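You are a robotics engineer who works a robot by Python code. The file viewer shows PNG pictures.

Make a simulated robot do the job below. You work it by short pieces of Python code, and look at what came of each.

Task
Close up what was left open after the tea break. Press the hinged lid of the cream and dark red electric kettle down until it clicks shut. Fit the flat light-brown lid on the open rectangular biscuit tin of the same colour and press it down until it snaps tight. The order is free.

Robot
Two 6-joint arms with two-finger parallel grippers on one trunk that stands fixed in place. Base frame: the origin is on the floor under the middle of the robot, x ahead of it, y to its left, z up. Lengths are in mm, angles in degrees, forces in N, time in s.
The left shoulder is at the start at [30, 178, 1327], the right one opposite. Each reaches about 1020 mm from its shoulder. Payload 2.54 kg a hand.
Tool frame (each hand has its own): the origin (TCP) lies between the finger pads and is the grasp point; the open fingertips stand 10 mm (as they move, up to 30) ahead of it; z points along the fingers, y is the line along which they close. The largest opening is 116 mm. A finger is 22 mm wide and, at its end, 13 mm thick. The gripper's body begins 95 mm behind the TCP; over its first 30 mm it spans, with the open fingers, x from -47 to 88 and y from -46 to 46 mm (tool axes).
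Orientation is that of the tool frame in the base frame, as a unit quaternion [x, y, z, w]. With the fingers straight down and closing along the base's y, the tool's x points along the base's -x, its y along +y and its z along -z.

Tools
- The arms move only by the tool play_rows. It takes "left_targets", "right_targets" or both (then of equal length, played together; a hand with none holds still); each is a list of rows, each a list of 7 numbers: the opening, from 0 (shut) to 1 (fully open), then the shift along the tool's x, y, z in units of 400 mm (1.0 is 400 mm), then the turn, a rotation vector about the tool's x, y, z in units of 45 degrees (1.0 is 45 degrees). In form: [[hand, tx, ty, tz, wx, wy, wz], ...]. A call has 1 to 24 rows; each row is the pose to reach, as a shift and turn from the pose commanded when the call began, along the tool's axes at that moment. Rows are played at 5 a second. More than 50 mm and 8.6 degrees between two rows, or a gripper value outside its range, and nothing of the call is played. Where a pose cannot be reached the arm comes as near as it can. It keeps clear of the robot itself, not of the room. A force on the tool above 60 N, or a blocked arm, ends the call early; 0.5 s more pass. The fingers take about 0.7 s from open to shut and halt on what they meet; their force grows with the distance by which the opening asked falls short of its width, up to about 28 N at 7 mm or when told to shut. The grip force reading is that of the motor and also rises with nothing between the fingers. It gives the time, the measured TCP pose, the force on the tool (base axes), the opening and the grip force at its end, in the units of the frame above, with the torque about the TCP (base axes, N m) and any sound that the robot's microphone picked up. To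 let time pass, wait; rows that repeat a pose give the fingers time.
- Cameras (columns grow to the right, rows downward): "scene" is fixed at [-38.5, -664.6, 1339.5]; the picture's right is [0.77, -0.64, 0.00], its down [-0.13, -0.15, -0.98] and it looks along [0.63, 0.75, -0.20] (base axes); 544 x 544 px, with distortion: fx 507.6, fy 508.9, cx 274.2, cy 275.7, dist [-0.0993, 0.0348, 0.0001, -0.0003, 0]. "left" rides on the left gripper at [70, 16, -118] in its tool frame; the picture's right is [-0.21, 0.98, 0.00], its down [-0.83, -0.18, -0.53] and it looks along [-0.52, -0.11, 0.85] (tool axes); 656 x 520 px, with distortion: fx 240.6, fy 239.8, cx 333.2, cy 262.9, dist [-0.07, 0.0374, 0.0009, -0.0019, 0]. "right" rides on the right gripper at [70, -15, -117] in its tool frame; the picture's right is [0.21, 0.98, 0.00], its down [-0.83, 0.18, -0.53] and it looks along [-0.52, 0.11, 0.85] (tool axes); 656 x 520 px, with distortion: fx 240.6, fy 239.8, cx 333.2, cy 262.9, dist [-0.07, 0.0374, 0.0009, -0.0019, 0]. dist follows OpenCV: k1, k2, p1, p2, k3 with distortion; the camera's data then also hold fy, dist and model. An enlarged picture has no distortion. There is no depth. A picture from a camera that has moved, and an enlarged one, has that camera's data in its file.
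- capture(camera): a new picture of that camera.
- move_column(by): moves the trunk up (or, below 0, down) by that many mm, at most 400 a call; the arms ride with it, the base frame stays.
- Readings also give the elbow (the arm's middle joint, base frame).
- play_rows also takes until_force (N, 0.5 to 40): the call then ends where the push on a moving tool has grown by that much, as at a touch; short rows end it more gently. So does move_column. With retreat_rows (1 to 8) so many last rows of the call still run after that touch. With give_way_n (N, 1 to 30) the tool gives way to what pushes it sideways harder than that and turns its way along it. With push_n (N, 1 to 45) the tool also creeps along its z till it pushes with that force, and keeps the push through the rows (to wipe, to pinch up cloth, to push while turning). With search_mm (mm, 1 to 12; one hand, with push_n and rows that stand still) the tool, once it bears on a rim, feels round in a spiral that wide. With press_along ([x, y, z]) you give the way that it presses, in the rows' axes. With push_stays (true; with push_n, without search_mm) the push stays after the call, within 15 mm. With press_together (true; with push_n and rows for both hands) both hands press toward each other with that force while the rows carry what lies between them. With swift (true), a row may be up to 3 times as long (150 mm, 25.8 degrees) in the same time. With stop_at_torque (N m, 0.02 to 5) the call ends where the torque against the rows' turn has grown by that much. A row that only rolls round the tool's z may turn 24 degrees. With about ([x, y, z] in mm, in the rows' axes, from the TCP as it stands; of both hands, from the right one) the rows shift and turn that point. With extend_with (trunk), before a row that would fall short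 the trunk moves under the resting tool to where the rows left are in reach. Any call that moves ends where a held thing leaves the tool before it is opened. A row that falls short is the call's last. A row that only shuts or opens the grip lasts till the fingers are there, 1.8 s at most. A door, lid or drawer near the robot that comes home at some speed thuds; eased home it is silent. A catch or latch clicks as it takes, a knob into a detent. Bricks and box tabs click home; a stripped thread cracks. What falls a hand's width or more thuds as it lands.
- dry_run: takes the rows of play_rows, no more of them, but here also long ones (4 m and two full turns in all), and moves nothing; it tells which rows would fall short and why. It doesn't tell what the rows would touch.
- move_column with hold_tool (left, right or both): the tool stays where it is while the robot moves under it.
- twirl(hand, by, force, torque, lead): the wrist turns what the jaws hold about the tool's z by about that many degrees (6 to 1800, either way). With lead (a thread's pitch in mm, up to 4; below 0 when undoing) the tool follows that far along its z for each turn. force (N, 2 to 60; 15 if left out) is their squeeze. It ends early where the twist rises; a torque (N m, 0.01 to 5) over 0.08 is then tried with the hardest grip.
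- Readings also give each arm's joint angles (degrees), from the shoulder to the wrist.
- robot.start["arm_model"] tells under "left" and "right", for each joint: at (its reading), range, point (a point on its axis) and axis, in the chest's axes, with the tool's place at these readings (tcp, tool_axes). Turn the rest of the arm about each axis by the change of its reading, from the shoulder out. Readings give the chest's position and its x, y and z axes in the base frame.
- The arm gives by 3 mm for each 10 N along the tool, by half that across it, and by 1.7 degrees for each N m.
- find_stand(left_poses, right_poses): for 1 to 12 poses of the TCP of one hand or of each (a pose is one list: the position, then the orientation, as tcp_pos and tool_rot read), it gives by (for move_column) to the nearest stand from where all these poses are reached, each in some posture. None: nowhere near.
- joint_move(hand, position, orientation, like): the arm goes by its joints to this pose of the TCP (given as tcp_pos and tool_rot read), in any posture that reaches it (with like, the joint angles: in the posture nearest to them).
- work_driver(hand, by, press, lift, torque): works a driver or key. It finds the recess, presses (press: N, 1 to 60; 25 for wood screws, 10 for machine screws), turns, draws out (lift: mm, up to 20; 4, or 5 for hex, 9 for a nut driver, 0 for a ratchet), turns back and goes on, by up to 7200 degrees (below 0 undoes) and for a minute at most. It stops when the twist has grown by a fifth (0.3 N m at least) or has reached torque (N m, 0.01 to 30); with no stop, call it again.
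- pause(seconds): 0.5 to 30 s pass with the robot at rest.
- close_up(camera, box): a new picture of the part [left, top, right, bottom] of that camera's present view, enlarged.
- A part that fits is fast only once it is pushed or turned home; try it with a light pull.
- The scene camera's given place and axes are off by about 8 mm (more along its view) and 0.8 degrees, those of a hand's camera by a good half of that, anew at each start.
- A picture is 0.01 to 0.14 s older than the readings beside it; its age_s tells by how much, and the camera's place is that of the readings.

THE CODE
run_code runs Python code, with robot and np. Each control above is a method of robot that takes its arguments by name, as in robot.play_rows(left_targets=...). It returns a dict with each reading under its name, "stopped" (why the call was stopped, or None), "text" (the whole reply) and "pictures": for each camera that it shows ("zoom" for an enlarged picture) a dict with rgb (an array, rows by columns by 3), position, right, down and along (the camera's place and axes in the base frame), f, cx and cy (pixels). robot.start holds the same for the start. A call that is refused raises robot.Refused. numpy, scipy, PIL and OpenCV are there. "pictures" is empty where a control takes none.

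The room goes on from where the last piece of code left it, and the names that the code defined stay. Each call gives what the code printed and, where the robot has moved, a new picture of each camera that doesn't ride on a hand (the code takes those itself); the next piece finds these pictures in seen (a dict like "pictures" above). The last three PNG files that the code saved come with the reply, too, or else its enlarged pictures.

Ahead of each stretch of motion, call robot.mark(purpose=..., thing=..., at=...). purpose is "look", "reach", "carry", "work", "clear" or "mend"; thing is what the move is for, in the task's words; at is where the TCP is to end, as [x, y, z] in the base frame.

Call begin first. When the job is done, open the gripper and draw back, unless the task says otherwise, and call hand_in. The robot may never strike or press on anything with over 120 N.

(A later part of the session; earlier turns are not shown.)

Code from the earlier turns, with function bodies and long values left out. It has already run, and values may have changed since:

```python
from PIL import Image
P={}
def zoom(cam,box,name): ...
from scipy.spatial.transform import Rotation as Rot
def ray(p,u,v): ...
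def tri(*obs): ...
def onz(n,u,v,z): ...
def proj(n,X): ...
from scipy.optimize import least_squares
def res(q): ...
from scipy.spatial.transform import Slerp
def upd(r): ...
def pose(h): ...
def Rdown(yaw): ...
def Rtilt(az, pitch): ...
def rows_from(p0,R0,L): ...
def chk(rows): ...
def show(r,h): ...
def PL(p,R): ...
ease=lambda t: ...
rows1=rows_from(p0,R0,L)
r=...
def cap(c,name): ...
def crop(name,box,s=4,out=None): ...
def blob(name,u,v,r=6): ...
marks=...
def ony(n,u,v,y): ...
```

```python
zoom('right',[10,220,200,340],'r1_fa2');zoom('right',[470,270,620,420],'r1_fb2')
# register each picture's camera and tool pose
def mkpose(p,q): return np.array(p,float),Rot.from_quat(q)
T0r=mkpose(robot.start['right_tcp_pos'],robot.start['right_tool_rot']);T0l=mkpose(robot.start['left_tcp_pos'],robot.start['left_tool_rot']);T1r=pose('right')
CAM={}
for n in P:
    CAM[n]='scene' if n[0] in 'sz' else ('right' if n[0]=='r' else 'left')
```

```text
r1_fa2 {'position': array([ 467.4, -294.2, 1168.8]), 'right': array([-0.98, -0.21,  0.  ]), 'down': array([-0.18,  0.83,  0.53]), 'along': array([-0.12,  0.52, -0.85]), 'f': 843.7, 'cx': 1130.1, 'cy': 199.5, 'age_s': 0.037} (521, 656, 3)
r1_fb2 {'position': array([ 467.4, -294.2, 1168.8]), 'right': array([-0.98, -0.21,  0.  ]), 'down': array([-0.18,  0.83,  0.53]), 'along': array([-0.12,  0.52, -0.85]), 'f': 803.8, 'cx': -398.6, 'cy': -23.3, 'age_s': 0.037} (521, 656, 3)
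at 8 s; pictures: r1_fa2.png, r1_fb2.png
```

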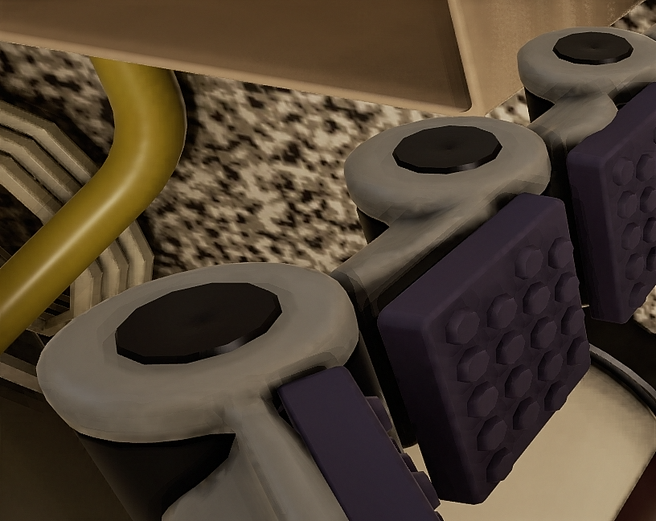

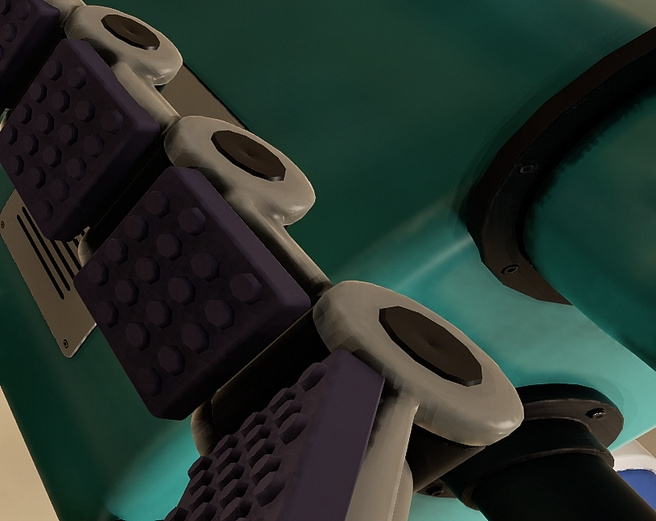

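```python
def camR(p): return np.array([p['right'],p['down'],p['along']]).T
def corrected(n,c):
    p=dict(P[n]);Rm=camR(p);q=c[CAM[n]]
    p['position']=np.array(p['position'])+Rm@q[:3];Rn=Rm@Rot.from_rotvec(np.radians(q[3:])).as_matrix()
    p['right'],p['down'],p['along']=Rn.T;return p
def projp(p,X):
    d=np.array(X,float)-p['position'];x=d@p['right']/(d@p['along']);y=d@p['down']/(d@p['along'])
    if 'dist' in p:
        k1,k2,p1,p2,k3=p['dist'];r2=x*x+y*y;f=1+k1*r2+k2*r2*r2
        x,y=x*f+2*p1*x*y+p2*(r2+2*x*x),y*f+p1*(r2+2*y*y)+2*p2*x*y
        return np.array([p['cx']+p['f']*x,p['cy']+p['fy']*y])
    return np.stack([p['cx']+p['f']*x,p['cy']+p['f']*y],-1)
free={k:dict(v) for k,v in marks.items()}
free['knob']={'s_ket':(135,142),'r_ket':(552,336),'l_ket':(299,384)}
free['kc1']={'s_ket':(180,84),'r_ket':(532,338),'l_ket':(182,432)}
free['kc2']={'s_ket':(220,63),'r_ket':(530,452),'l_ket':(326,476)}
free['cab1']={'s_cab2':(193,287),'r_cab':(262,203)}
free['cab2']={'s_cab2':(236,284),'r_cab':(163,184)}
sig={'knob':4,'kc1':4,'kc2':4,'cab1':3,'cab2':3}
lidobs=[{'s_lid':(318,387),'r_lid':(198,104),'r1_lid':(487,107)},{'s_lid':(43,195),'r_lid':(513,188),'r1_lid':(377,476)},{'s_lid':(215,116),'r_lid':(442,430),'r1_lid':(160,436)},{'s_lid':(497,275),'r_lid':(152,357),'r1_lid':(199,32)}]
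tinobs=[{'s_tin':(268,241),'r_tin':(266,155),'r1_tin':(343,152),'s1_hand':(507,429)},{'s_tin':(87,168),'r_tin':(452,195),'r1_tin':(401,447),'s1_hand':(346,361)},{'s_tin':(280,84),'r_tin':(380,448),'s1_hand':(518,289)},{'s_tin':(460,144),'r_tin':(214,418)}]
capobs=[ # picture, tool pose, side, index, uv
 ('r1_fa2',T1r,-1,0,(198,318)),('r1_fa2',T1r,-1,1,(447,146)),('r1_fa2',T1r,-1,2,(593,45)),('r1_fb2',T1r,1,0,(431,343)),('r1_fb2',T1r,1,1,(250,153)),('r1_fb2',T1r,1,2,(130,30)),
 ('s1_fa',T1r,1,0,(215,263)),('s1_fa',T1r,1,1,(216,347)),('s1_fa',T1r,1,2,(217,430)),('s1_hand',T1r,-1,0,(379,154)),('s1_hand',T1r,-1,1,(376,212)),('s1_hand',T1r,-1,2,(372,269)),
 ('s_cab2',T0r,-1,0,(213,19)),('s_cab2',T0r,-1,1,(207,97)),('s_cab2',T0r,-1,2,(201,174)),('s_cab',T0r,1,0,(290,129)),('s_cab',T0r,1,1,(290,153)),('s_cab',T0r,1,2,(289,177))]
padobs=[('r1_fa',T1r,(11,-58,10),(409,143)),('r1_fa',T1r,(-11,-58,10),(409,338)),('r1_fb',T1r,(11,58,10),(238,99)),('r1_fb',T1r,(-11,58,10),(152,257))]
def rect(q):
    c,s=np.cos(np.radians(q[3])),np.sin(np.radians(q[3]))
    return [np.array([q[0]+c*a*q[4]/2-s*b*q[5]/2,q[1]+s*a*q[4]/2+c*b*q[5]/2,q[2]]) for a,b in[(-1,-1),(-1,1),(1,1),(1,-1)]]
names=list(free)
def unpack(x):
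    c={'scene':x[0:6],'right':x[6:12],'left':x[12:18]};return c,x[18:24],x[24:30],x[30:35],x[35:].reshape(-1,3)
def resid(x,v=False):
    c,lid,tin,cp,pts=unpack(x);C={n:corrected(n,c) for n in CAM};r=[]
    def add(tag,n,X,uv,s):
        e=projp(C[n],X)-uv;r.extend(e/s)
        if v:print(tag,n,e.round(1))
    for k,X in zip(names,pts):
        for n,uv in free[k].items(): add(k,n,X,uv,sig.get(k,1.2))
    for X,o in zip(rect(lid),lidobs):
        for n,uv in o.items(): add('lid',n,X,uv,3.5)
    for X,o in zip(rect(tin),tinobs):
        for n,uv in o.items(): add('tin',n,X,uv,2)
    for n,T,sd,i,uv in capobs: add('cap',n,T[0]+T[1].apply([cp[0],sd*cp[1],cp[2+i]]),uv,3 if n[0]=='r' else 1.5)
    for n,T,X,uv in padobs: add('pad',n,T[0]+T[1].apply(X),uv,8)
    zs=pts[:5,2];r.extend((zs-zs.mean())/0.5)
    r.extend(x[0:3]/5);r.extend(x[3:6]/.5);r.extend(x[6:9]/3);r.extend(x[9:12]/.3);r.extend(x[12:15]/3);r.extend(x[15:18]/.3)
    return np.array(r)
x0=np.r_[np.zeros(18),[449,-222,914,0,99,146],[660,-206,982,1,140,90],[12,71,-65,-41,-17],np.concatenate([tri(*[(n,*uv) for n,uv in free[k].items()])[0] for k in names])]
sol=least_squares(resid,x0);resid(sol.x,True);c,lid,tin,cp,pts=unpack(sol.x);print(c,lid,tin,cp,dict(zip(names,pts)),sep='\n');print(sol.cost)
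sd=np.sqrt(np.diag(np.linalg.inv(sol.jac.T@sol.jac)));print(sd[:35])
```

```text
R1 r_lid [0.2 0.4]
R1 r1_lid [ 0.6 -0.2]
R1 s_lid [ 0.1 -0.1]
R2 r_lid [0.1 0.7]
R2 r1_lid [ 1.  -0.1]
R3 r_lid [0.  0.7]
R3 r1_lid [0.9 0. ]
F r_lid [ 0.1 -0.1]
F r1_lid [-0. -0.]
F s_lid [ 0. -0.]
A r_lid [0.6 0.2]
A r1_lid [ 0.2 -0.6]
knob s_ket [-0.  -4.8]
knob r_ket [-2.  -1.8]
knob l_ket [ 1.6 -2.4]
kc1 s_ket [ 3.2 -3.4]
kc1 r_ket [ 0.7 -4.7]
kc1 l_ket [2.9 0.1]
kc2 s_ket [-2.3  0.6]
kc2 r_ket [-1.6 -0.2]
kc2 l_ket [-0.   2.2]
cab1 s_cab2 [ 6.2 -3.1]
cab1 r_cab [ 2.8 -1.6]
cab2 s_cab2 [ 3.  -1.8]
cab2 r_cab [ 1.4 -0.8]
lid s_lid [ 3.8 -0.1]
lid r_lid [-0.6 -0.9]
lid r1_lid [2.4 2.9]
lid s_lid [-1.6  2.9]
lid r_lid [0.1 3.4]
lid r1_lid [-0.4  0.5]
lid s_lid [ 0.3 -1.4]
lid r_lid [-0.9 -2.5]
lid r1_lid [ 0.2 -0.3]
lid s_lid [ 1.2 -0.8]
lid r_lid [ 2.4 -1.3]
lid r1_lid [-1.5  0. ]
tin s_tin [1.4 0.7]
tin r_tin [ 1.3 -2.3]
tin r1_tin [-4.3  2.1]
tin s1_hand [ 1.  -0.2]
tin s_tin [ 0.4 -1.4]
tin r_tin [ 1.3 -1.5]
tin r1_tin [3.1 0.8]
tin s1_hand [-0.1  0.8]
tin s_tin [0.1 0.9]
tin r_tin [-3.4  1.2]
tin s1_hand [-0.5  0.1]
tin s_tin [-1.5  2.2]
tin r_tin [-1.4  0. ]
cap r1_fa2 [2.3 2.8]
cap r1_fa2 [-2.1 -0.8]
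cap r1_fa2 [-5.6 -2.1]
cap r1_fb2 [-1.6 -0.1]
cap r1_fb2 [-0.6 -0.8]
cap r1_fb2 [ 3.1 -1.1]
cap s1_fa [ 2.5 -1.3]
cap s1_fa [ 0.3 -0.1]
cap s1_fa [-1.9  1.1]
cap s1_hand [-1.8  0.6]
cap s1_hand [-1.3 -0.1]
cap s1_hand [ 0.2 -0.4]
cap s_cab2 [-0.7 -0.4]
cap s_cab2 [-0.4  0.3]
cap s_cab2 [-0.1  0.9]
cap s_cab [-0.4 -0.4]
cap s_cab [-1.3  0.3]
cap s_cab [-1.2  0.7]
pad r1_fa [0.8 2.2]
pad r1_fa [ 0.8 -3.7]
pad r1_fb [-7.4  1.6]
pad r1_fb [-4.1 -3.1]
{'scene': array([ 2.84, -3.01, -9.54, -0.05, -0.01, -0.12]), 'right': array([-3.36,  3.08, 11.19, -0.31,  0.27, -0.02]), 'left': array([ 4.43, -0.14,  2.42,  0.1 ,  0.43, -0.17])}
[ 460.16 -219.78  906.46    0.16   99.7   148.25]
[ 670.23 -205.93  979.11    0.45  140.37   90.2 ]
[ 12.3   71.29 -64.94 -40.62 -16.23]
{'R1': array([ 450.55, -116.55,  887.77]), 'R2': array([ 391.58, -141.66,  887.79]), 'R3': array([ 393.85, -113.52,  887.79]), 'F': array([ 506.74, -107.8 ,  887.8 ]), 'A': array([ 519.04, -152.31,  887.86]), 'knob': array([ 623.88,  126.63, 1205.65]), 'kc1': array([ 609.95,   77.24, 1236.7 ]), 'kc2': array([ 677.14,  129.98, 1235.7 ]), 'cab1': array([ 572.38, -303.14, 1385.03]), 'cab2': array([ 572.3 , -318.81, 1384.91])}
45.135618454220314
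[1.71 1.83 0.69 0.13 0.15 0.08 0.35 0.45 0.78 0.05 0.11 0.09 2.58 2.4
 2.76 0.25 0.26 0.28 0.48 0.63 1.27 0.29 0.87 0.97 0.68 0.74 1.23 0.24
 0.79 0.57 0.39 0.25 0.79 0.81 0.83]
at 8 s; pictures: none, as the robot has not moved
```

```python
def line(h,p1,R1,g0,g1,N,p0=None,R0=None):
    if p0 is None:p0,R0=pose(h)
    sl=Slerp([0,1],Rot.concatenate([R0,R1]));L=[]
    for i in range(1,N+1):
        t=i/N;e=0.35*t+0.65*ease(t);L.append((p0+(np.array(p1)-p0)*e,sl(e),g0+(g1-g0)*t))
    return rows_from(p0,R0,L)
robot.mark(purpose='reach',thing='flat light-brown lid of the biscuit tin',at=[460,-220,909])
rows=line('right',[460,-220,938],Rdown(90.2),1,1,6);print(chk(rows))
r=robot.play_rows(right_targets=rows);show(r,'right')
cap('right','r2');T2r=pose('right')
zoom('right',[190,60,500,330],'r2_lid');zoom('scene',[270,380,420,530],'s2_hand')
```

```text
(6, np.float64(24.6), np.float64(0.1))
{'stopped': None, 'time': 9.3, 'right_tcp_pos': [460.5, -219.3, 938.8], 'right_tool_rot': [-0.707, 0.707, -0.001, -0.001], 'right_wrist_force': [-0.6, -0.3, 0.5], 'right_torque': [-0.01, -0.01, -0.02], 'right_width': 116.0, 'right_gripper_force': 0.1, 'right_joint angles': [5.6, 23.7, 0.0, 144.9, -0.1, 90.0, -95.6], 'right_elbow': [171.5, -191.5, 1453.6], "right joints allow a turn about the tool's z of": [260.0, -70.0], 'chest position': [3.0, -0.2, 1127.1]}
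r2_lid {'position': array([ 477. , -291.1, 1056.2]), 'right': array([-0.98, -0.22,  0.  ]), 'down': array([-0.18,  0.83,  0.53]), 'along': array([-0.12,  0.52, -0.85]), 'f': 447.5, 'cx': 303.9, 'cy': 391.9, 'age_s': 0.047} (521, 656, 3)
s2_hand {'position': array([ -38.5, -664.6, 1339.5]), 'right': array([ 0.77, -0.64,  0.  ]), 'down': array([-0.13, -0.15, -0.98]), 'along': array([ 0.63,  0.75, -0.2 ]), 'f': 1755.6, 'cx': 19.1, 'cy': -361.4, 'age_s': 0.025} (544, 544, 3)
at 9 s; pictures: scene, r2.png, r2_lid.png, s2_hand.png
```

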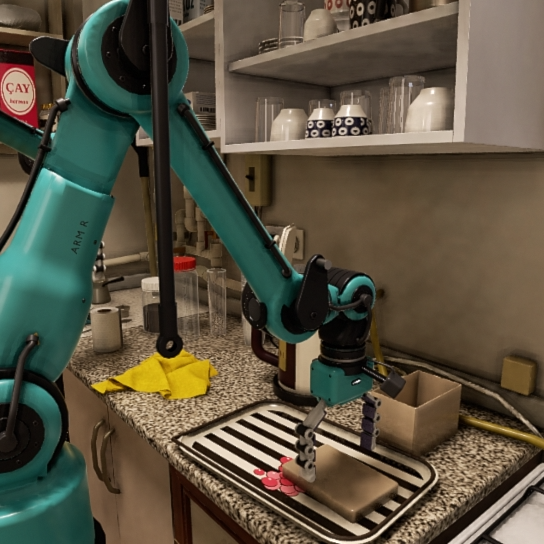

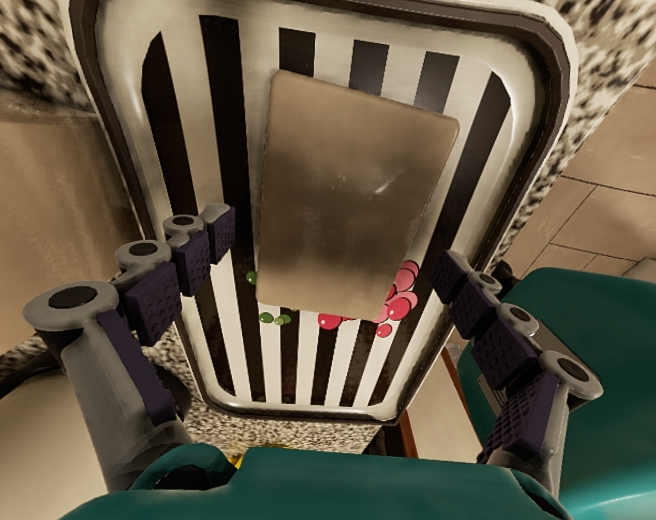

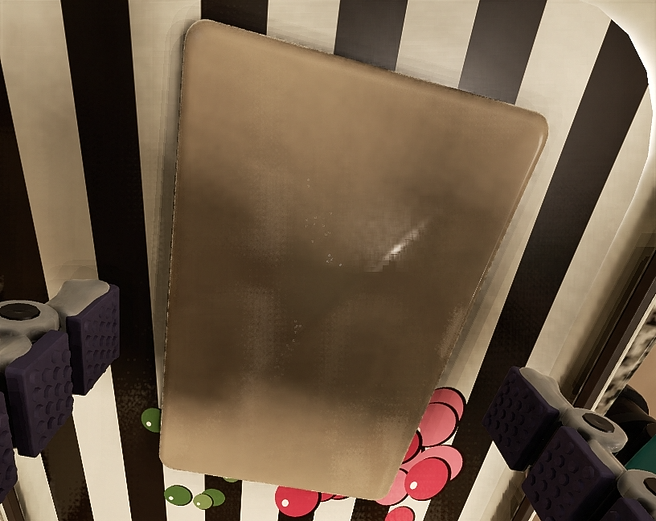

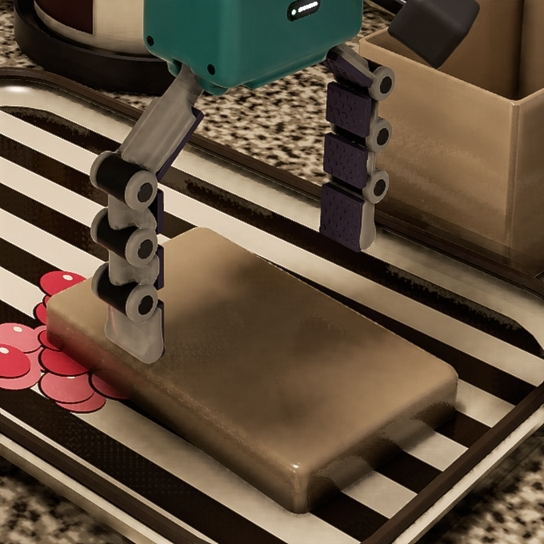

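```python
for n in P: CAM[n]='scene' if n[0] in 'sz' else ('right' if n[0]=='r' else 'left')
for k,uv in {'R1':(285,503),'R2':(413,487),'F':(171,498),'A':(144,423)}.items(): free[k]['r2_lid']=blob('r2_lid',*uv,r=4);print(k,free[k]['r2_lid'],projp(corrected('r2_lid',c),pts[names.index(k)]))
for o,uv in zip(lidobs,[(554,114),(384,502),(159,465),(185,14)]): o['r2_lid']=uv
print([projp(corrected('r2_lid',c),X) for X in rect(lid)])
capobs+=[('s2_hand',T2r,1,0,(145,191)),('s2_hand',T2r,1,1,(145,249)),('s2_hand',T2r,1,2,(146,305)),('s2_hand',T2r,-1,0,(386,85)),('s2_hand',T2r,-1,1,(383,137)),('s2_hand',T2r,-1,2,(379,188))]
sol=least_squares(resid,sol.x);c,lid,tin,cp,pts=unpack(sol.x);print(c,lid,tin,cp,dict(zip(names,pts)),sep='\n');print(sol.cost)
def rayc(n,u,v): return ray(corrected(n,c),u,v)
def onzc(n,u,v,z):
    o,d=rayc(n,u,v);return o+d*(z-o[2])/d[2]
print('lid bottom corner',onzc('s_lid',322,431,pts[0][2]))
o,d=rayc('s_tin',262,425);print('tin bottom',o+d*(rect(tin)[0][0]-o[0])/d[0])
```

```text
R1 (np.float64(284.63119533527697), np.float64(502.59037900874637)) [284.43 501.24]
R2 (np.float64(412.9856459330144), np.float64(485.3099415204678)) [412.42 483.8 ]
F (np.float64(169.88340807174887), np.float64(498.4459392127554)) [170.42 496.47]
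A (np.float64(147.45659722222223), np.float64(423.30555555555554)) [148.51 421.86]
[array([554.3, 120.2]), array([385.1 , 500.45]), array([157.66, 464.87]), array([184.4 ,  17.79])]
{'scene': array([ 2.09, -0.98, -8.46,  0.13,  0.07, -0.21]), 'right': array([-3.09,  2.97, 10.87, -0.33,  0.18, -0.02]), 'left': array([ 3.67,  0.11,  1.91,  0.05,  0.35, -0.15])}
[ 460.34 -220.48  907.89    0.17   98.94  148.1 ]
[ 669.6  -206.73  980.92    0.44  140.5    89.78]
[ 12.59  71.24 -65.16 -40.85 -16.57]
{'R1': array([ 450.78, -117.63,  889.74]), 'R2': array([ 392.11, -142.6 ,  889.82]), 'R3': array([ 394.4 , -114.59,  889.78]), 'F': array([ 506.77, -108.89,  889.88]), 'A': array([ 519.04, -153.23,  889.93]), 'knob': array([ 623.58,  125.04, 1206.75]), 'kc1': array([ 609.56,   75.72, 1237.75]), 'kc2': array([ 676.68,  128.34, 1236.82]), 'cab1': array([ 572.11, -303.15, 1385.35]), 'cab2': array([ 572.03, -318.83, 1385.23])}
53.78016782154701
lid bottom corner [ 412.17 -294.04  889.74]
tin bottom [ 599.69 -254.38  903.36]
at 9 s; pictures: none, as the robot has not moved
```

```python
p0,R0=pose('right');Rg=Rdown(90.2);pg=np.array([460.3,-220.5,910.5])
L=[(p0+(pg-p0)*e,Rg,1) for e in (0.35,0.8,1.0)]+[(pg,Rg,0.0)]
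r=robot.play_rows(right_targets=rows_from(p0,R0,L));show(r,'right')
cap('right','r3');T3r=pose('right')
zoom('right',[130,30,560,380],'r3_lid');zoom('scene',[270,390,420,540],'s3_hand')
```

```text
{'stopped': None, 'time': 11.2, 'right_tcp_pos': [458.6, -220.7, 909.4], 'right_tool_rot': [0.71, -0.704, -0.002, -0.002], 'right_wrist_force': [0.2, 0.0, 0.7], 'right_torque': [-0.03, 0.03, -0.02], 'right_width': 99.9, 'right_gripper_force': 27.8, 'right_joint angles': [5.9, 28.2, 0.0, 150.2, 0.3, 89.9, -96.4], 'right_elbow': [195.4, -195.4, 1441.4], "right joints allow a turn about the tool's z of": [260.0, -70.0], 'chest position': [2.9, -0.1, 1127.1]}
r3_lid {'position': array([ 476.2, -292.6, 1026.5]), 'right': array([-0.97, -0.22, -0.  ]), 'down': array([-0.19,  0.82,  0.54]), 'along': array([-0.12,  0.52, -0.84]), 'f': 344.9, 'cx': 308.5, 'cy': 347.1, 'age_s': 0.034} (521, 656, 3)
s3_hand {'position': array([ -38.5, -664.6, 1339.5]), 'right': array([ 0.77, -0.64,  0.  ]), 'down': array([-0.13, -0.15, -0.98]), 'along': array([ 0.63,  0.75, -0.2 ]), 'f': 1748.9, 'cx': 19.6, 'cy': -394.9, 'age_s': 0.046} (544, 544, 3)
at 11 s; pictures: scene, r3.png, r3_lid.png, s3_hand.png
```

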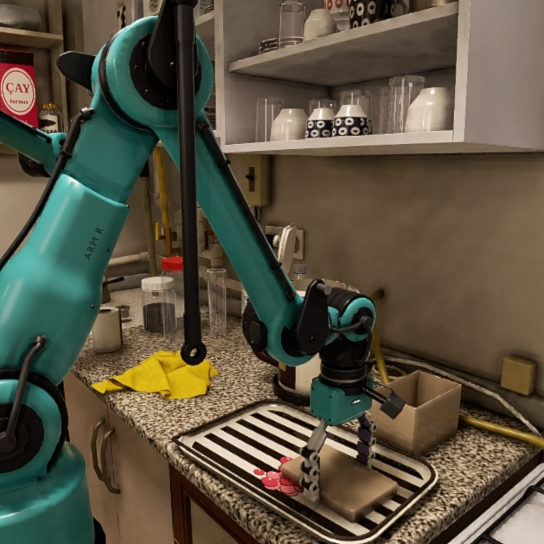

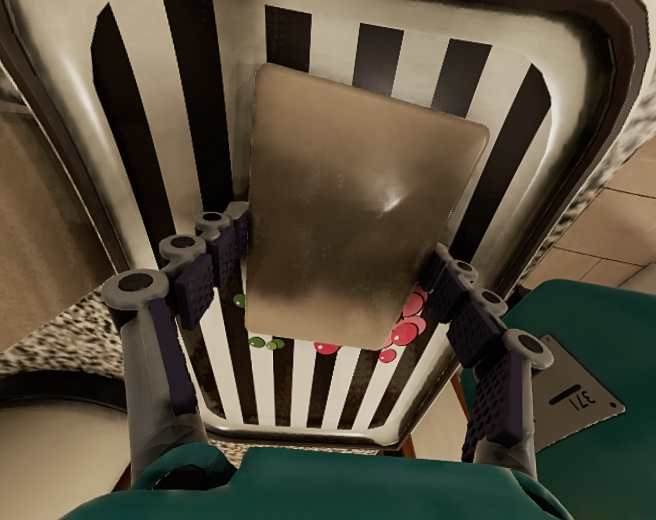

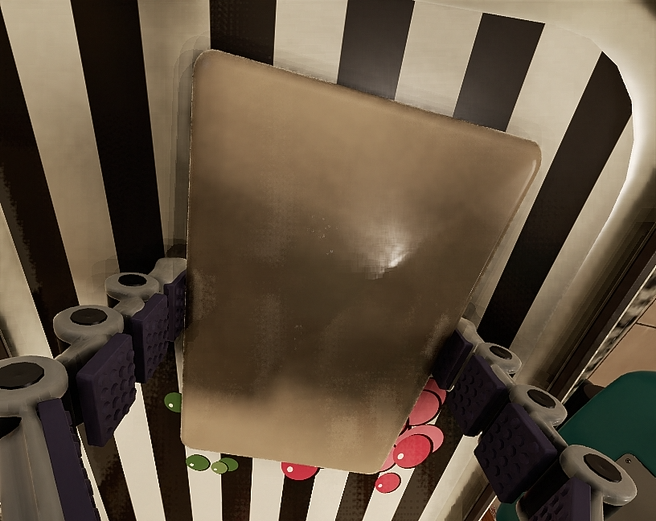

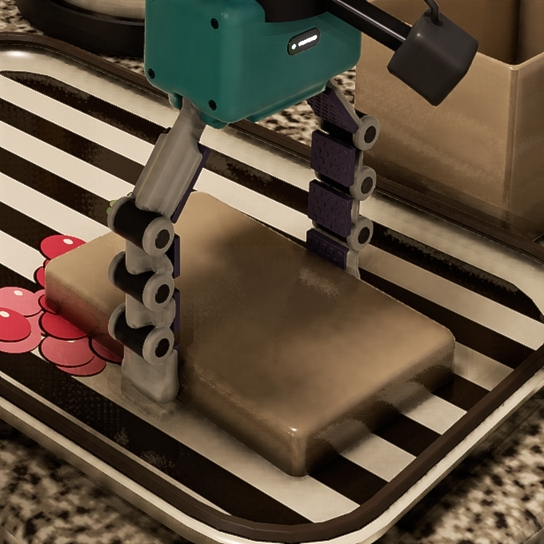

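```python
robot.mark(purpose='carry',thing='flat light-brown lid of the biscuit tin',at=[670,-207,995])
p0,R0=pg.copy(),Rg
N=15;L=[]
for i in range(1,N+1):
    t=i/N
    zz=ease(min(1,t/0.75)); cc=np.clip((t-0.13)/0.87,0,1); cc=0.6*cc+0.4*ease(cc); xx=ease(np.clip((t-0.35)/0.65,0,1))
    L.append(([p0[0]+(515-p0[0])*xx,p0[1]+(-208-p0[1])*xx,p0[2]+(1040-p0[2])*zz],Rdown(90.2+(0.4-90.2)*cc),0))
rows=rows_from(p0,R0,L);print(chk(rows))
r=robot.play_rows(right_targets=rows);show(r,'right')
cap('right','r4');T4r=pose('right')
zoom('right',[130,30,560,380],'r4_lid');zoom('right',[230,310,420,460],'r4_tin');zoom('scene',[290,320,470,480],'s4_hand')
```

```text
(15, np.float64(17.2), np.float64(8.2))
{'stopped': None, 'time': 14.9, 'right_tcp_pos': [514.2, -209.9, 1039.1], 'right_tool_rot': [-0.006, 1.0, 0.002, 0.001], 'right_wrist_force': [0.4, -0.1, 0.5], 'right_torque': [0.0, 0.02, -0.02], 'right_width': 99.9, 'right_gripper_force': 27.7, 'right_joint angles': [4.0, 18.0, 0.0, 123.2, 0.3, 89.8, -4.7], 'right_elbow': [139.2, -185.2, 1466.3], "right joints allow a turn about the tool's z of": [170.0, -160.0], 'chest position': [3.1, -0.1, 1127.1]}
r4_lid {'position': array([ 445.3, -228. , 1156.5]), 'right': array([-0.23,  0.97,  0.  ]), 'down': array([0.82, 0.19, 0.54]), 'along': array([ 0.52,  0.13, -0.84]), 'f': 344.9, 'cx': 308.5, 'cy': 347.1, 'age_s': 0.025} (521, 656, 3)
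r4_tin {'position': array([ 445.3, -228. , 1156.5]), 'right': array([-0.23,  0.97,  0.  ]), 'down': array([0.82, 0.19, 0.54]), 'along': array([ 0.52,  0.13, -0.84]), 'f': 798.8, 'cx': 354.2, 'cy': -157.2, 'age_s': 0.025} (521, 656, 3)
s4_hand {'position': array([ -38.5, -664.6, 1339.5]), 'right': array([ 0.77, -0.64,  0.  ]), 'down': array([-0.13, -0.15, -0.98]), 'along': array([ 0.63,  0.75, -0.2 ]), 'f': 1485.4, 'cx': -46.3, 'cy': -99.9, 'age_s': 0.037} (544, 544, 3)
at 15 s; pictures: scene, r4_lid.png, r4_tin.png, s4_hand.png
```

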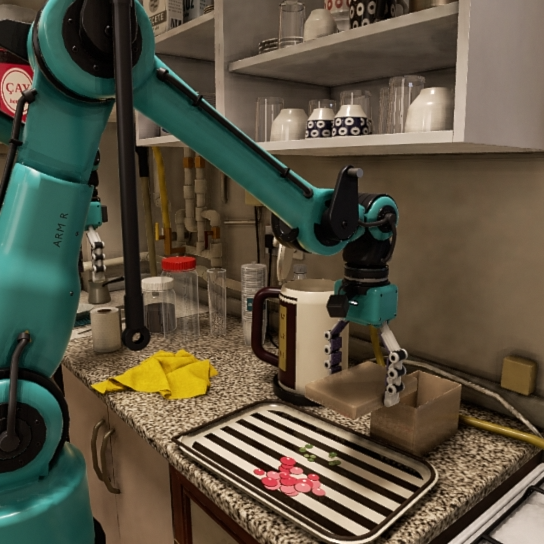

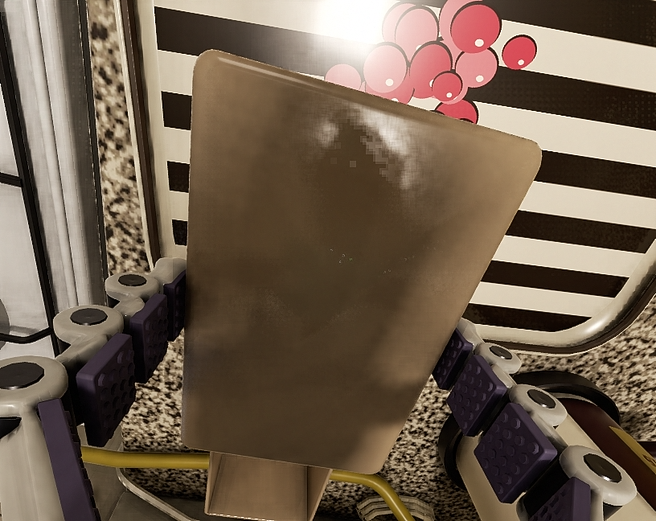

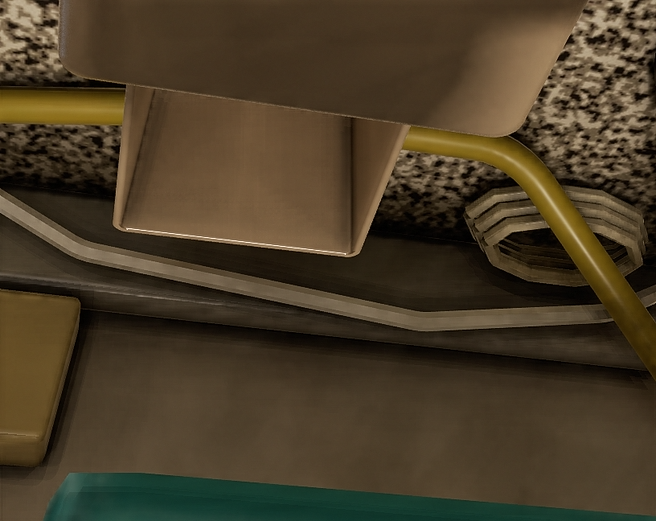

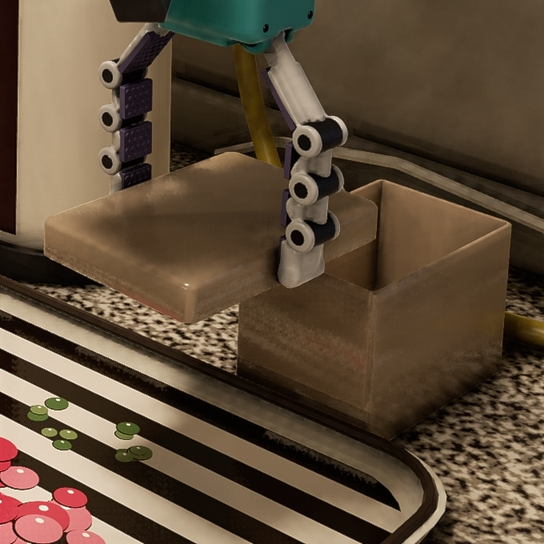

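```python
from scipy.ndimage import map_coordinates, gaussian_filter
for n in P: CAM[n]='scene' if n[0] in 'sz' else ('right' if n[0]=='r' else 'left')
for k,uv in {'R2':(480,43),'R3':(521,60)}.items(): free[k]['r4_lid']=blob('r4_lid',*uv,r=5);print(k,free[k]['r4_lid'],projp(corrected('r4_lid',c),pts[names.index(k)]))
print([projp(corrected('r4_tin',c),X) for X in rect(tin)],[projp(corrected('s4_hand',c),X) for X in rect(tin)])
tinobs[2]['r4_tin']=(360,258);tinobs[3]['r4_tin']=(112,231)
sol=least_squares(resid,sol.x);c,lid,tin,cp,pts=unpack(sol.x);print(c,lid,tin,sol.cost,sep='\n')
def edge(n,a,b,w=4,m=14):
    im=gaussian_filter(P[n]['rgb'].astype(float),(0.7,0.7,0));a=np.array(a,float);b=np.array(b,float);t=(b-a)/np.linalg.norm(b-a);nn=np.array([-t[1],t[0]])
    ss=np.arange(-w,w+.01,.25);out=[]
    for f in np.linspace(0,1,m):
        prof=0
        G=np.zeros(len(ss))
        for k in(-2,-1,0,1,2):
            q=a+(b-a)*f+k*t+ss[:,None]*nn
            v=np.stack([map_coordinates(im[...,ch],[q[:,1],q[:,0]],order=1) for ch in range(3)],1);G+=np.linalg.norm(np.gradient(v,axis=0),axis=1)
        i=G.argmax();k=np.abs(np.arange(len(ss))-i)<=4;out.append((f,(ss[k]*G[k]).sum()/G[k].sum()))
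    out=np.array(out);s=least_squares(lambda q:q[0]+q[1]*out[:,0]-out[:,1],[0,0],loss='cauchy',f_scale=.4).x
    return a+nn*s[0],b+nn*(s[0]+s[1])
E={'+x':edge('r4_lid',(230,54),(525,139)),'-x':edge('r4_lid',(200,450),(355,472)),'-y':edge('r4_lid',(193,75),(183,420)),'+y':edge('r4_lid',(537,175),(391,450))}
print(E)
def totool(T,o,d): return T[1].inv().apply(o-T[0]),T[1].inv().apply(d)
for rr in (0,2,4):
  for ztop in (0,1.5,3):
    res={}
    for k,(a,b) in E.items():
        ax=0 if k[1]=='x' else 1;sg=1 if k[0]=='+' else -1;v=[]
        for uv in(a,b):
            o,d=totool(T4r,*rayc('r4_lid',*uv));X=o+d*(ztop+rr-o[2])/d[2];th=np.arctan2(abs(d[ax]),d[2]);v.append((X[1-ax],X[ax]-sg*rr/np.cos(th)+sg*rr))
        v=np.array(v);sl=(v[1,1]-v[0,1])/(v[1,0]-v[0,0]);res[k]=(v[0,1]-sl*v[0,0],np.degrees(sl))
    print(rr,ztop,'cx %.1f cy %.1f L %.1f W %.1f'%((res['+x'][0]+res['-x'][0])/2,(res['+y'][0]+res['-y'][0])/2,res['+x'][0]-res['-x'][0],res['+y'][0]-res['-y'][0]),[round(res[k][1],2) for k in res])
# scene silhouettes of the vertical edges
for uv in [(44,240),(377,220),(189,322),(189,287)]:
    o,d=totool(T4r,*rayc('s4_hand',*uv));print(uv,[ (o+d*(yy-o[1])/d[1]).round(1) for yy in (-49,49)])
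```

```text
R2 (np.float64(478.7641342756184), np.float64(42.360865724381625)) [478.33  39.52]
R3 (np.float64(520.5531093086133), np.float64(61.956740054074935)) [520.09  59.22]
[array([142.13, -69.28]), array([462.03, -15.73]), array([352.43, 255.82]), array([110.34, 226.64])] [array([373.51, 294.18]), array([240.27, 239.43]), array([381.74, 179.98]), array([512.3 , 224.65])]
{'scene': array([ 2.71, -0.73, -8.69,  0.16,  0.02, -0.24]), 'right': array([-3.15,  2.86, 10.66, -0.36,  0.18, -0.01]), 'left': array([ 3.76,  0.17,  1.91,  0.05,  0.36, -0.15])}
[ 460.43 -220.53  908.03    0.17   98.93  148.16]
[ 669.94 -206.27  981.18    0.74  141.21   90.08]
63.65238210611119
{'+x': (array([230.19,  53.33]), array([525.26, 138.09])), '-x': (array([200.2 , 448.56]), array([355.08, 471.44])), '-y': (array([192.03,  74.97]), array([180.97, 419.94])), '+y': (array([535.93, 174.43]), array([390.71, 449.84]))}
0 0 cx -2.2 cy -0.2 L 145.4 W 97.0 [np.float64(-0.2), np.float64(-0.35), np.float64(0.01), np.float64(0.41)]
0 1.5 cx -3.0 cy 0.0 L 147.4 W 98.3 [np.float64(-0.2), np.float64(-0.35), np.float64(0.01), np.float64(0.41)]
0 3 cx -3.9 cy 0.3 L 149.4 W 99.6 [np.float64(-0.2), np.float64(-0.35), np.float64(0.01), np.float64(0.41)]
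2 0 cx -2.7 cy -0.0 L 146.9 W 98.3 [np.float64(-0.19), np.float64(-0.34), np.float64(0.01), np.float64(0.41)]
2 1.5 cx -3.6 cy 0.2 L 148.9 W 99.6 [np.float64(-0.19), np.float64(-0.34), np.float64(0.01), np.float64(0.41)]
2 3 cx -4.4 cy 0.5 L 150.9 W 101.0 [np.float64(-0.19), np.float64(-0.34), np.float64(0.01), np.float64(0.41)]
4 0 cx -3.3 cy 0.2 L 148.4 W 99.7 [np.float64(-0.19), np.float64(-0.34), np.float64(0.01), np.float64(0.41)]
4 1.5 cx -4.1 cy 0.4 L 150.3 W 101.0 [np.float64(-0.19), np.float64(-0.34), np.float64(0.01), np.float64(0.41)]
4 3 cx -5.0 cy 0.7 L 152.3 W 102.3 [np.float64(-0.19), np.float64(-0.34), np.float64(0.01), np.float64(0.41)]
(44, 240) [array([165.4, -49. , -47.9]), array([70. , 49. , 14.3])]
(377, 220) [array([-74.9, -49. ,  11. ]), array([-228.3,   49. ,   87.5])]
(189, 322) [array([ 72.2, -49. ,  19.4]), array([-45.8,  49. ,  97.9])]
(189, 287) [array([ 73.2, -49. ,   1.8]), array([-44.6,  49. ,  76.1])]
at 15 s; pictures: none, as the robot has not moved
```

```python
def boxfit(n,E,ztop,rr=2):
    # E: dict side->(a,b) ; base frame, sides named in base axes
    res={}
    for k,(a,b) in E.items():
        a,b=edge(n,a,b);ax=0 if k[1]=='x' else 1;sg=1 if k[0]=='+' else -1;v=[]
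        for uv in(a,b):
            o,d=rayc(n,*uv);X=o+d*(ztop-rr-o[2])/d[2];th=np.arctan2(abs(d[ax]),-d[2]);v.append((X[1-ax],X[ax]-sg*rr/np.cos(th)+sg*rr))
        v=np.array(v);res[k]=(v[:,1].mean().round(2),v[:,0].mean().round(0),np.degrees((v[1,1]-v[0,1])/(v[1,0]-v[0,0])).round(2))
    print(n,{k:tuple(map(float,v)) for k,v in res.items()})
    if len(res)==4: print('  cx %.1f cy %.1f dx %.1f dy %.1f'%((res['+x'][0]+res['-x'][0])/2,(res['+y'][0]+res['-y'][0])/2,res['+x'][0]-res['-x'][0],res['+y'][0]-res['-y'][0]))
boxfit('r1_lid',{'-y':((222,38),(468,102)),'+y':((180,440),(360,472)),'+x':((196,55),(164,380)),'-x':((481,130),(385,450))},908)
boxfit('r2_lid',{'-y':((215,22),(530,108)),'+y':((178,468),(368,499)),'+x':((184,45),(161,440)),'-x':((546,145),(394,482))},908)
boxfit('r3_lid',{'-y':((230,54),(525,139)),'+y':((200,450),(355,472)),'+x':((193,75),(183,420)),'-x':((537,175),(391,450))},908)
print(T2r[0],T2r[1].as_matrix().round(4)*100,T3r[0],T3r[1].as_matrix().round(4)*100,T4r[0],T4r[1].as_matrix().round(4)*100)
for n in('r2_lid','r3_lid','r4_lid'):
    T={'r2_lid':T2r,'r3_lid':T3r,'r4_lid':T4r}[n];print(T[1].inv().apply(P[n]['position']-T[0]),T[1].inv().apply(P[n]['along'])*100)
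for n,uv in [('s_lid',(46,220)),('s_lid',(493,295)),('s2_hand',(47,318)),('s2_hand',(458,392)),('s3_hand',(45,283)),('s3_hand',(454,357))]:
    o,d=rayc(n,*uv);print(n,o+d*(460.3-o[0])/d[0])
```

```text
r1_lid {'-y': (-294.52, 460.0, -0.05), '+y': (-145.45, 460.0, 0.07), '+x': (510.3, -230.0, -0.03), '-x': (410.96, -224.0, 0.06)}
  cx 460.6 cy -220.0 dx 99.3 dy 149.1
r2_lid {'-y': (-295.19, 460.0, -0.09), '+y': (-144.91, 460.0, 0.12), '+x': (510.11, -224.0, -0.09), '-x': (410.22, -223.0, 0.11)}
  cx 460.2 cy -220.1 dx 99.9 dy 150.3
r3_lid {'-y': (-294.14, 459.0, 0.19), '+y': (-145.02, 460.0, 0.72), '+x': (508.73, -225.0, -0.24), '-x': (409.45, -225.0, -0.29)}
  cx 459.1 cy -219.6 dx 99.3 dy 149.1
[ 460.5 -219.3  938.8] [[   0.   -100.      0.  ]
 [-100.      0.     -0.28]
 [   0.28    0.   -100.  ]] [ 458.6 -220.7  909.4] [[   0.85 -100.     -0.  ]
 [ -99.99   -0.85    0.57]
 [  -0.57   -0.   -100.  ]] [ 514.2 -209.9 1039.1] [[ -99.99   -1.2     0.2 ]
 [  -1.2    99.99    0.4 ]
 [  -0.2     0.4  -100.  ]]
[  72.13  -16.5  -117.2 ] [-52.21  11.64  84.48]
[  71.38  -16.99 -117.51] [-52.08  11.36  84.62]
[  68.87  -16.8  -117.61] [-52.25  11.62  84.46]
s_lid [460.3  -92.05 851.07]
s_lid [ 460.3  -326.86  938.79]
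s2_hand [460.3  -92.33 852.25]
s2_hand [ 460.3  -327.06  937.61]
s3_hand [460.3  -90.56 850.79]
s3_hand [ 460.3  -325.86  936.39]
at 15 s; pictures: none, as the robot has not moved
```

```python
Mr=np.array([[0.2143,-0.8261,-0.5213],[0.9768,0.1819,0.1133],[0.0,-0.5335,0.8458]]);Mr=Rot.from_matrix(camR(P['right']));Mr=T0r[1].inv()*Mr
def Tcam(n):
    R=Rot.from_matrix(camR(P[n]))*Mr.inv();return P[n]['position']-R.apply([70,-15,-117.3]),R
mp={id(T0r):Tcam('right'),id(T1r):Tcam('r1'),id(T2r):Tcam('r2')}
for T,n in[(T0r,'right'),(T1r,'r1'),(T2r,'r2'),(T3r,'r3'),(T4r,'r4')]: print(Tcam(n)[0]-T[0],(T[1].inv()*Tcam(n)[1]).as_rotvec(degrees=True))
capobs=[(n,mp[id(T)],a,b,uv) for n,T,a,b,uv in capobs];padobs=[(n,mp[id(T)],X,uv) for n,T,X,uv in padobs]
sol=least_squares(resid,sol.x);c,lid,tin,cp,pts=unpack(sol.x);print(c,lid,tin,cp,pts[:5,2],sol.cost,sep='\n')
boxfit('r2_lid',{'-y':((215,22),(530,108)),'+y':((178,468),(368,499)),'+x':((184,45),(161,440)),'-x':((546,145),(394,482))},lid[2])
zl=Tcam('r4')[0][2]-(Tcam('r3')[0][2]-lid[2]);print(zl)
boxfit('r4_lid',{'-x':((230,54),(525,139)),'+x':((200,450),(355,472)),'-y':((193,75),(183,420)),'+y':((537,175),(391,450))},zl)
boxfit('r4_tin',{'+x':((130,233),(345,257)),'-y':((126,92),(114,220)),'+y':((408,132),(363,245))},tin[2],0.5)
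boxfit('r_tin',{'+x':((228,421),(368,446)),'-y':((250,240),(217,405)),'+y':((447,212),(384,435))},tin[2],0.5)
def mid(n,a,b,z):
    o,d1=rayc(n,*a);o,d2=rayc(n,*b);d=d1+d2;return o+d*(z-o[2])/d[2], d[:2]/np.linalg.norm(d[:2])
print('lid mid',mid('s4_hand',(44,224),(377,205),zl-1));print('tin mid',mid('s_tin',(89,168),(458,144),tin[2]),mid('s_tin',(268,241),(280,84),tin[2]))
```

```text
[ 1.87 -2.3   0.66] [ 0.  0. -0.]
[ 1.67 -1.67 -0.71] [-0.2  -0.03 -0.02]
[ 1.08 -2.25 -0.11] [-0.17  0.05 -0.07]
[ 1.96 -1.68  0.02] [ 0.01  0.15 -0.05]
[ 1.07 -1.39  0.31] [-0.15  0.02 -0.08]
{'scene': array([  5.83,   0.7 , -10.58,   0.22,  -0.07,  -0.08]), 'right': array([-4.59,  0.73, 11.47, -0.57,  0.21,  0.12]), 'left': array([ 3.25,  0.21,  1.62,  0.03,  0.31, -0.13])}
[ 461.69 -220.8   906.1     0.09   99.08  148.6 ]
[ 670.91 -207.36  979.7     0.54  140.96   90.3 ]
[ 11.77  71.34 -64.3  -39.94 -15.62]
[888.14 888.28 888.27 888.3  888.34]
66.16620933891792
r2_lid {'-y': (-295.75, 462.0, -0.17), '+y': (-144.92, 461.0, -0.1), '+x': (511.62, -224.0, 0.05), '-x': (411.48, -223.0, 0.12)}
  cx 461.6 cy -220.3 dx 100.1 dy 150.8
1036.0993958167371
r4_lid {'-x': (442.75, -211.0, -0.43), '+x': (591.95, -212.0, 0.2), '-y': (-260.91, 513.0, 0.5), '+y': (-161.26, 512.0, 0.35)}
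  cx 517.4 cy -211.1 dx 149.2 dy 99.7
r4_tin {'+x': (742.11, -206.0, -0.58), '-y': (-253.11, 701.0, 0.76), '+y': (-161.31, 699.0, 0.79)}
r_tin {'+x': (741.14, -205.0, -0.63), '-y': (-250.67, 688.0, 0.86), '+y': (-161.9, 671.0, 0.57)}
lid mid (array([ 512.82, -211.73, 1035.1 ]), array([0.77, 0.64]))
tin mid (array([ 669.29, -205.9 ,  979.7 ]), array([0.83, 0.55])) (array([ 665.8, -210.6,  979.7]), array([0.83, 0.55]))
at 15 s; pictures: none, as the robot has not moved
```

```python
robot.mark(purpose='carry',thing='flat light-brown lid of the biscuit tin',at=[667,-206,995])
p0,R0=pose('right');Rt=Rot.from_euler('z',-89.45,degrees=True)*T3r[1];print(Rt.as_matrix()*100)
pt=np.array([667.3,-206.2,1008]);sl=Slerp([0,1],Rot.concatenate([R0,Rt]));N=9;L=[]
for i in range(1,N+1):
    t=i/N;a=ease(min(1,t/0.9));b=ease(np.clip((t-0.35)/0.65,0,1))
    L.append(([p0[0]+(pt[0]-p0[0])*a,p0[1]+(pt[1]-p0[1])*a,p0[2]+(pt[2]-p0[2])*b],sl(a),0))
rows=rows_from(p0,R0,L);print(chk(rows))
r=robot.play_rows(right_targets=rows);show(r,'right')
cap('right','r5');T5r=pose('right');print(Tcam('r5')[0],Tcam('r5')[1].as_matrix()*100)
zoom('scene',[355,345,475,465],'s5_hand')
```

```text
[[ -99.98   -1.81    0.57]
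 [  -1.81   99.98    0.01]
 [  -0.57   -0.   -100.  ]]
(9, np.float64(28.4), np.float64(0.1))
{'stopped': None, 'time': 17.1, 'right_tcp_pos': [668.3, -206.0, 1009.3], 'right_tool_rot': [-0.01, 1.0, 0.0, 0.003], 'right_wrist_force': [0.0, 0.7, -0.7], 'right_torque': [0.05, -0.01, -0.02], 'right_width': 99.9, 'right_gripper_force': 28.1, 'right_joint angles': [2.6, 42.1, 0.0, 114.4, 0.0, 89.6, -3.7], 'right_elbow': [266.9, -190.7, 1389.1], "right joints allow a turn about the tool's z of": [170.0, -160.0], 'chest position': [3.0, -0.4, 1128.3]}
[ 669.22 -207.73 1007.67] [[ -99.98   -2.02    0.37]
 [  -2.02   99.98    0.05]
 [  -0.37    0.04 -100.  ]]
s5_hand {'position': array([ -38.5, -664.6, 1339.5]), 'right': array([ 0.77, -0.64,  0.  ]), 'down': array([-0.13, -0.15, -0.98]), 'along': array([ 0.63,  0.75, -0.2 ]), 'f': 2201.7, 'cx': -352.2, 'cy': -299.9, 'age_s': 0.025} (544, 544, 3)
at 17 s; pictures: scene, r5.png, s5_hand.png
```

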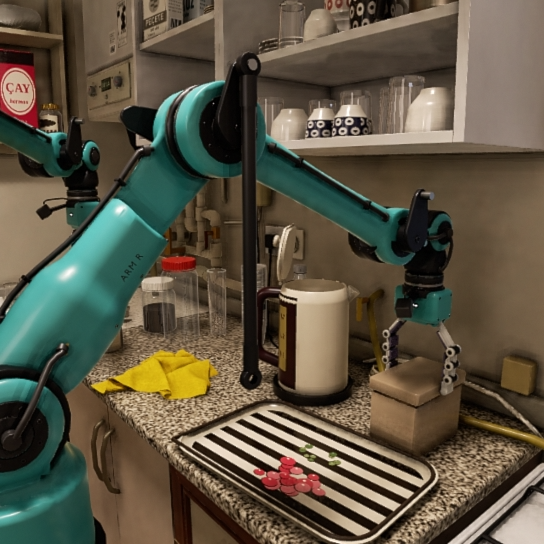

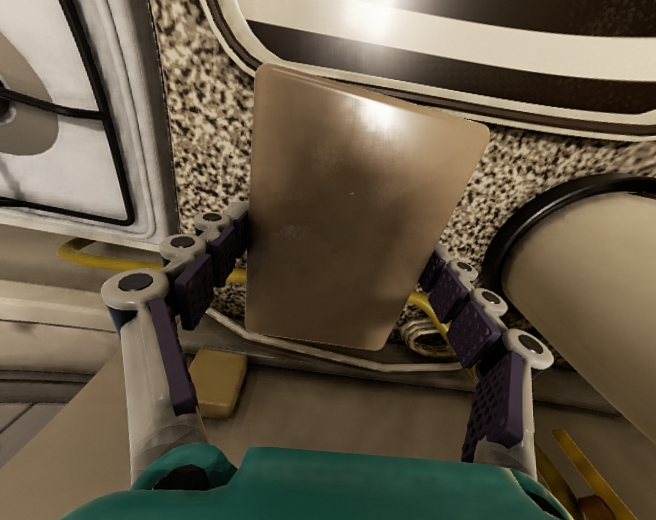

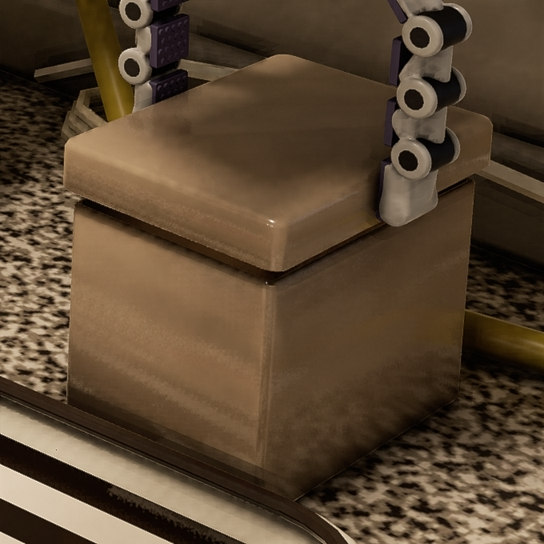

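```python
p0,R0=pose('right')
L=[(p0+np.array([-0.5,0.4,0])*min(1,i)+np.array([0,0,-d]),R0,0) for i,d in enumerate([4,8,11,14,17,20,22,24,26,28],1)]
r=robot.play_rows(right_targets=rows_from(p0,R0,L),until_force=6);show(r,'right');print(r['text'])
zoom('scene',[355,345,475,465],'s6_hand')
```

```text
{'stopped': "stopped in row 7 (right hand): the force on the tool changed by as much as was asked; the commanded pose now lies on the row's line, as far along as the tool got", 'time': 19.1, 'right_tcp_pos': [666.7, -207.2, 993.5], 'right_tool_rot': [-0.01, 1.0, -0.002, 0.007], 'right_wrist_force': [-1.2, 0.6, 3.0], 'right_torque': [0.0, -0.04, 0.0], 'right_width': 99.9, 'right_gripper_force': 28.2, 'right_joint angles': [2.5, 42.6, 0.0, 117.0, -0.1, 89.0, -3.7], 'right_elbow': [267.7, -188.2, 1390.9], "right joints allow a turn about the tool's z of": [170.0, -160.0], 'chest position': [2.7, -0.2, 1128.2]}
time: 19.1
left_tcp_pos: [326.9, 404.2, 1134.8]
left_tool_rot: [0.0, 1.0, 0.001, -0.001]
left_wrist_force: [0.4, -0.8, -0.1]
left_torque: [-0.01, -0.02, -0.02]
left_width: 116.0
left_gripper_force: 0.1
left_joint angles: [37.4, -6.7, 0.0, 107.3, 0.0, 90.0, -37.4]
left_elbow: [-3.8, 156.0, 1478.6]
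right_tcp_pos: [666.7, -207.2, 993.5]
right_tool_rot: [-0.01, 1.0, -0.002, 0.007]
right_wrist_force: [-1.2, 0.6, 3.0]
right_torque: [0.0, -0.04, 0.0]
right_width: 99.9
right_gripper_force: 28.2
right_joint angles: [2.5, 42.6, 0.0, 117.0, -0.1, 89.0, -3.7]
right_elbow: [267.7, -188.2, 1390.9]
right joints allow a turn about the tool's z of: [170.0, -160.0]
trunk travel left (down, up): [-177.0, 363.0]
chest position: [2.7, -0.2, 1128.2]
chest axes: [[1.0, 0.0, -0.0023], [0.0, 1.0, -0.0005], [0.0023, 0.0005, 1.0]]
stopped in row 7 (right hand): the force on the tool changed by as much as was asked; the commanded pose now lies on the row's line, as far along as the tool got
s6_hand {'position': array([ -38.5, -664.6, 1339.5]), 'right': array([ 0.77, -0.64,  0.  ]), 'down': array([-0.13, -0.15, -0.98]), 'along': array([ 0.63,  0.75, -0.2 ]), 'f': 2201.7, 'cx': -352.2, 'cy': -299.9, 'age_s': 0.032} (544, 544, 3)
at 19 s; pictures: scene, s6_hand.png
```

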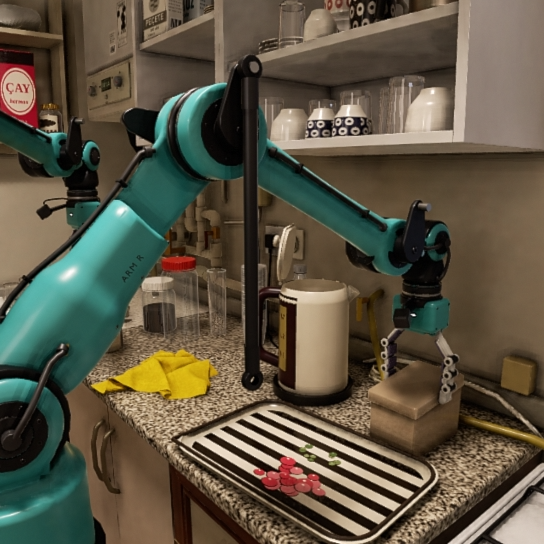

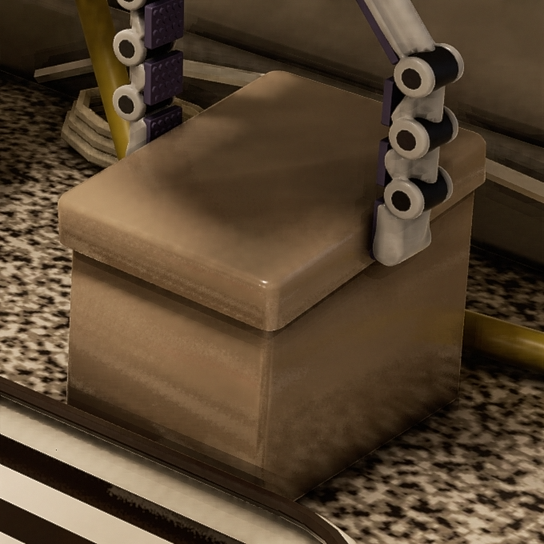

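```python
cap('right','r6');T6r=pose('right');print(Tcam('r6')[0],Tcam('r6')[1].as_matrix()*100)
zoom('right',[130,30,560,380],'r6_lid');zoom('scene',[360,365,425,430],'s6_a');zoom('scene',[410,350,475,415],'s6_b')
for n in P: CAM[n]='scene' if n[0] in 'sz' else ('right' if n[0]=='r' else 'left')
```

```text
[ 667.01 -206.79  993.87] [[-99.97  -1.91   1.38]
 [ -1.91  99.98  -0.03]
 [ -1.37  -0.05 -99.99]]
r6_lid {'position': array([ 595.7, -223.1, 1110.2]), 'right': array([-0.23,  0.97, -0.01]), 'down': array([0.81, 0.2 , 0.55]), 'along': array([ 0.53,  0.12, -0.84]), 'f': 344.9, 'cx': 308.5, 'cy': 347.1, 'age_s': 0.021} (521, 656, 3)
s6_a {'position': array([ -38.5, -664.6, 1339.5]), 'right': array([ 0.77, -0.64,  0.  ]), 'down': array([-0.13, -0.15, -0.98]), 'along': array([ 0.63,  0.75, -0.2 ]), 'f': 4110.6, 'cx': -699.2, 'cy': -725.0, 'age_s': 0.032} (544, 544, 3)
s6_b {'position': array([ -38.5, -664.6, 1339.5]), 'right': array([ 0.77, -0.64,  0.  ]), 'down': array([-0.13, -0.15, -0.98]), 'along': array([ 0.63,  0.75, -0.2 ]), 'f': 4043.4, 'cx': -1092.2, 'cy': -592.0, 'age_s': 0.032} (544, 544, 3)
at 19 s; pictures: r6_lid.png, s6_a.png, s6_b.png
```

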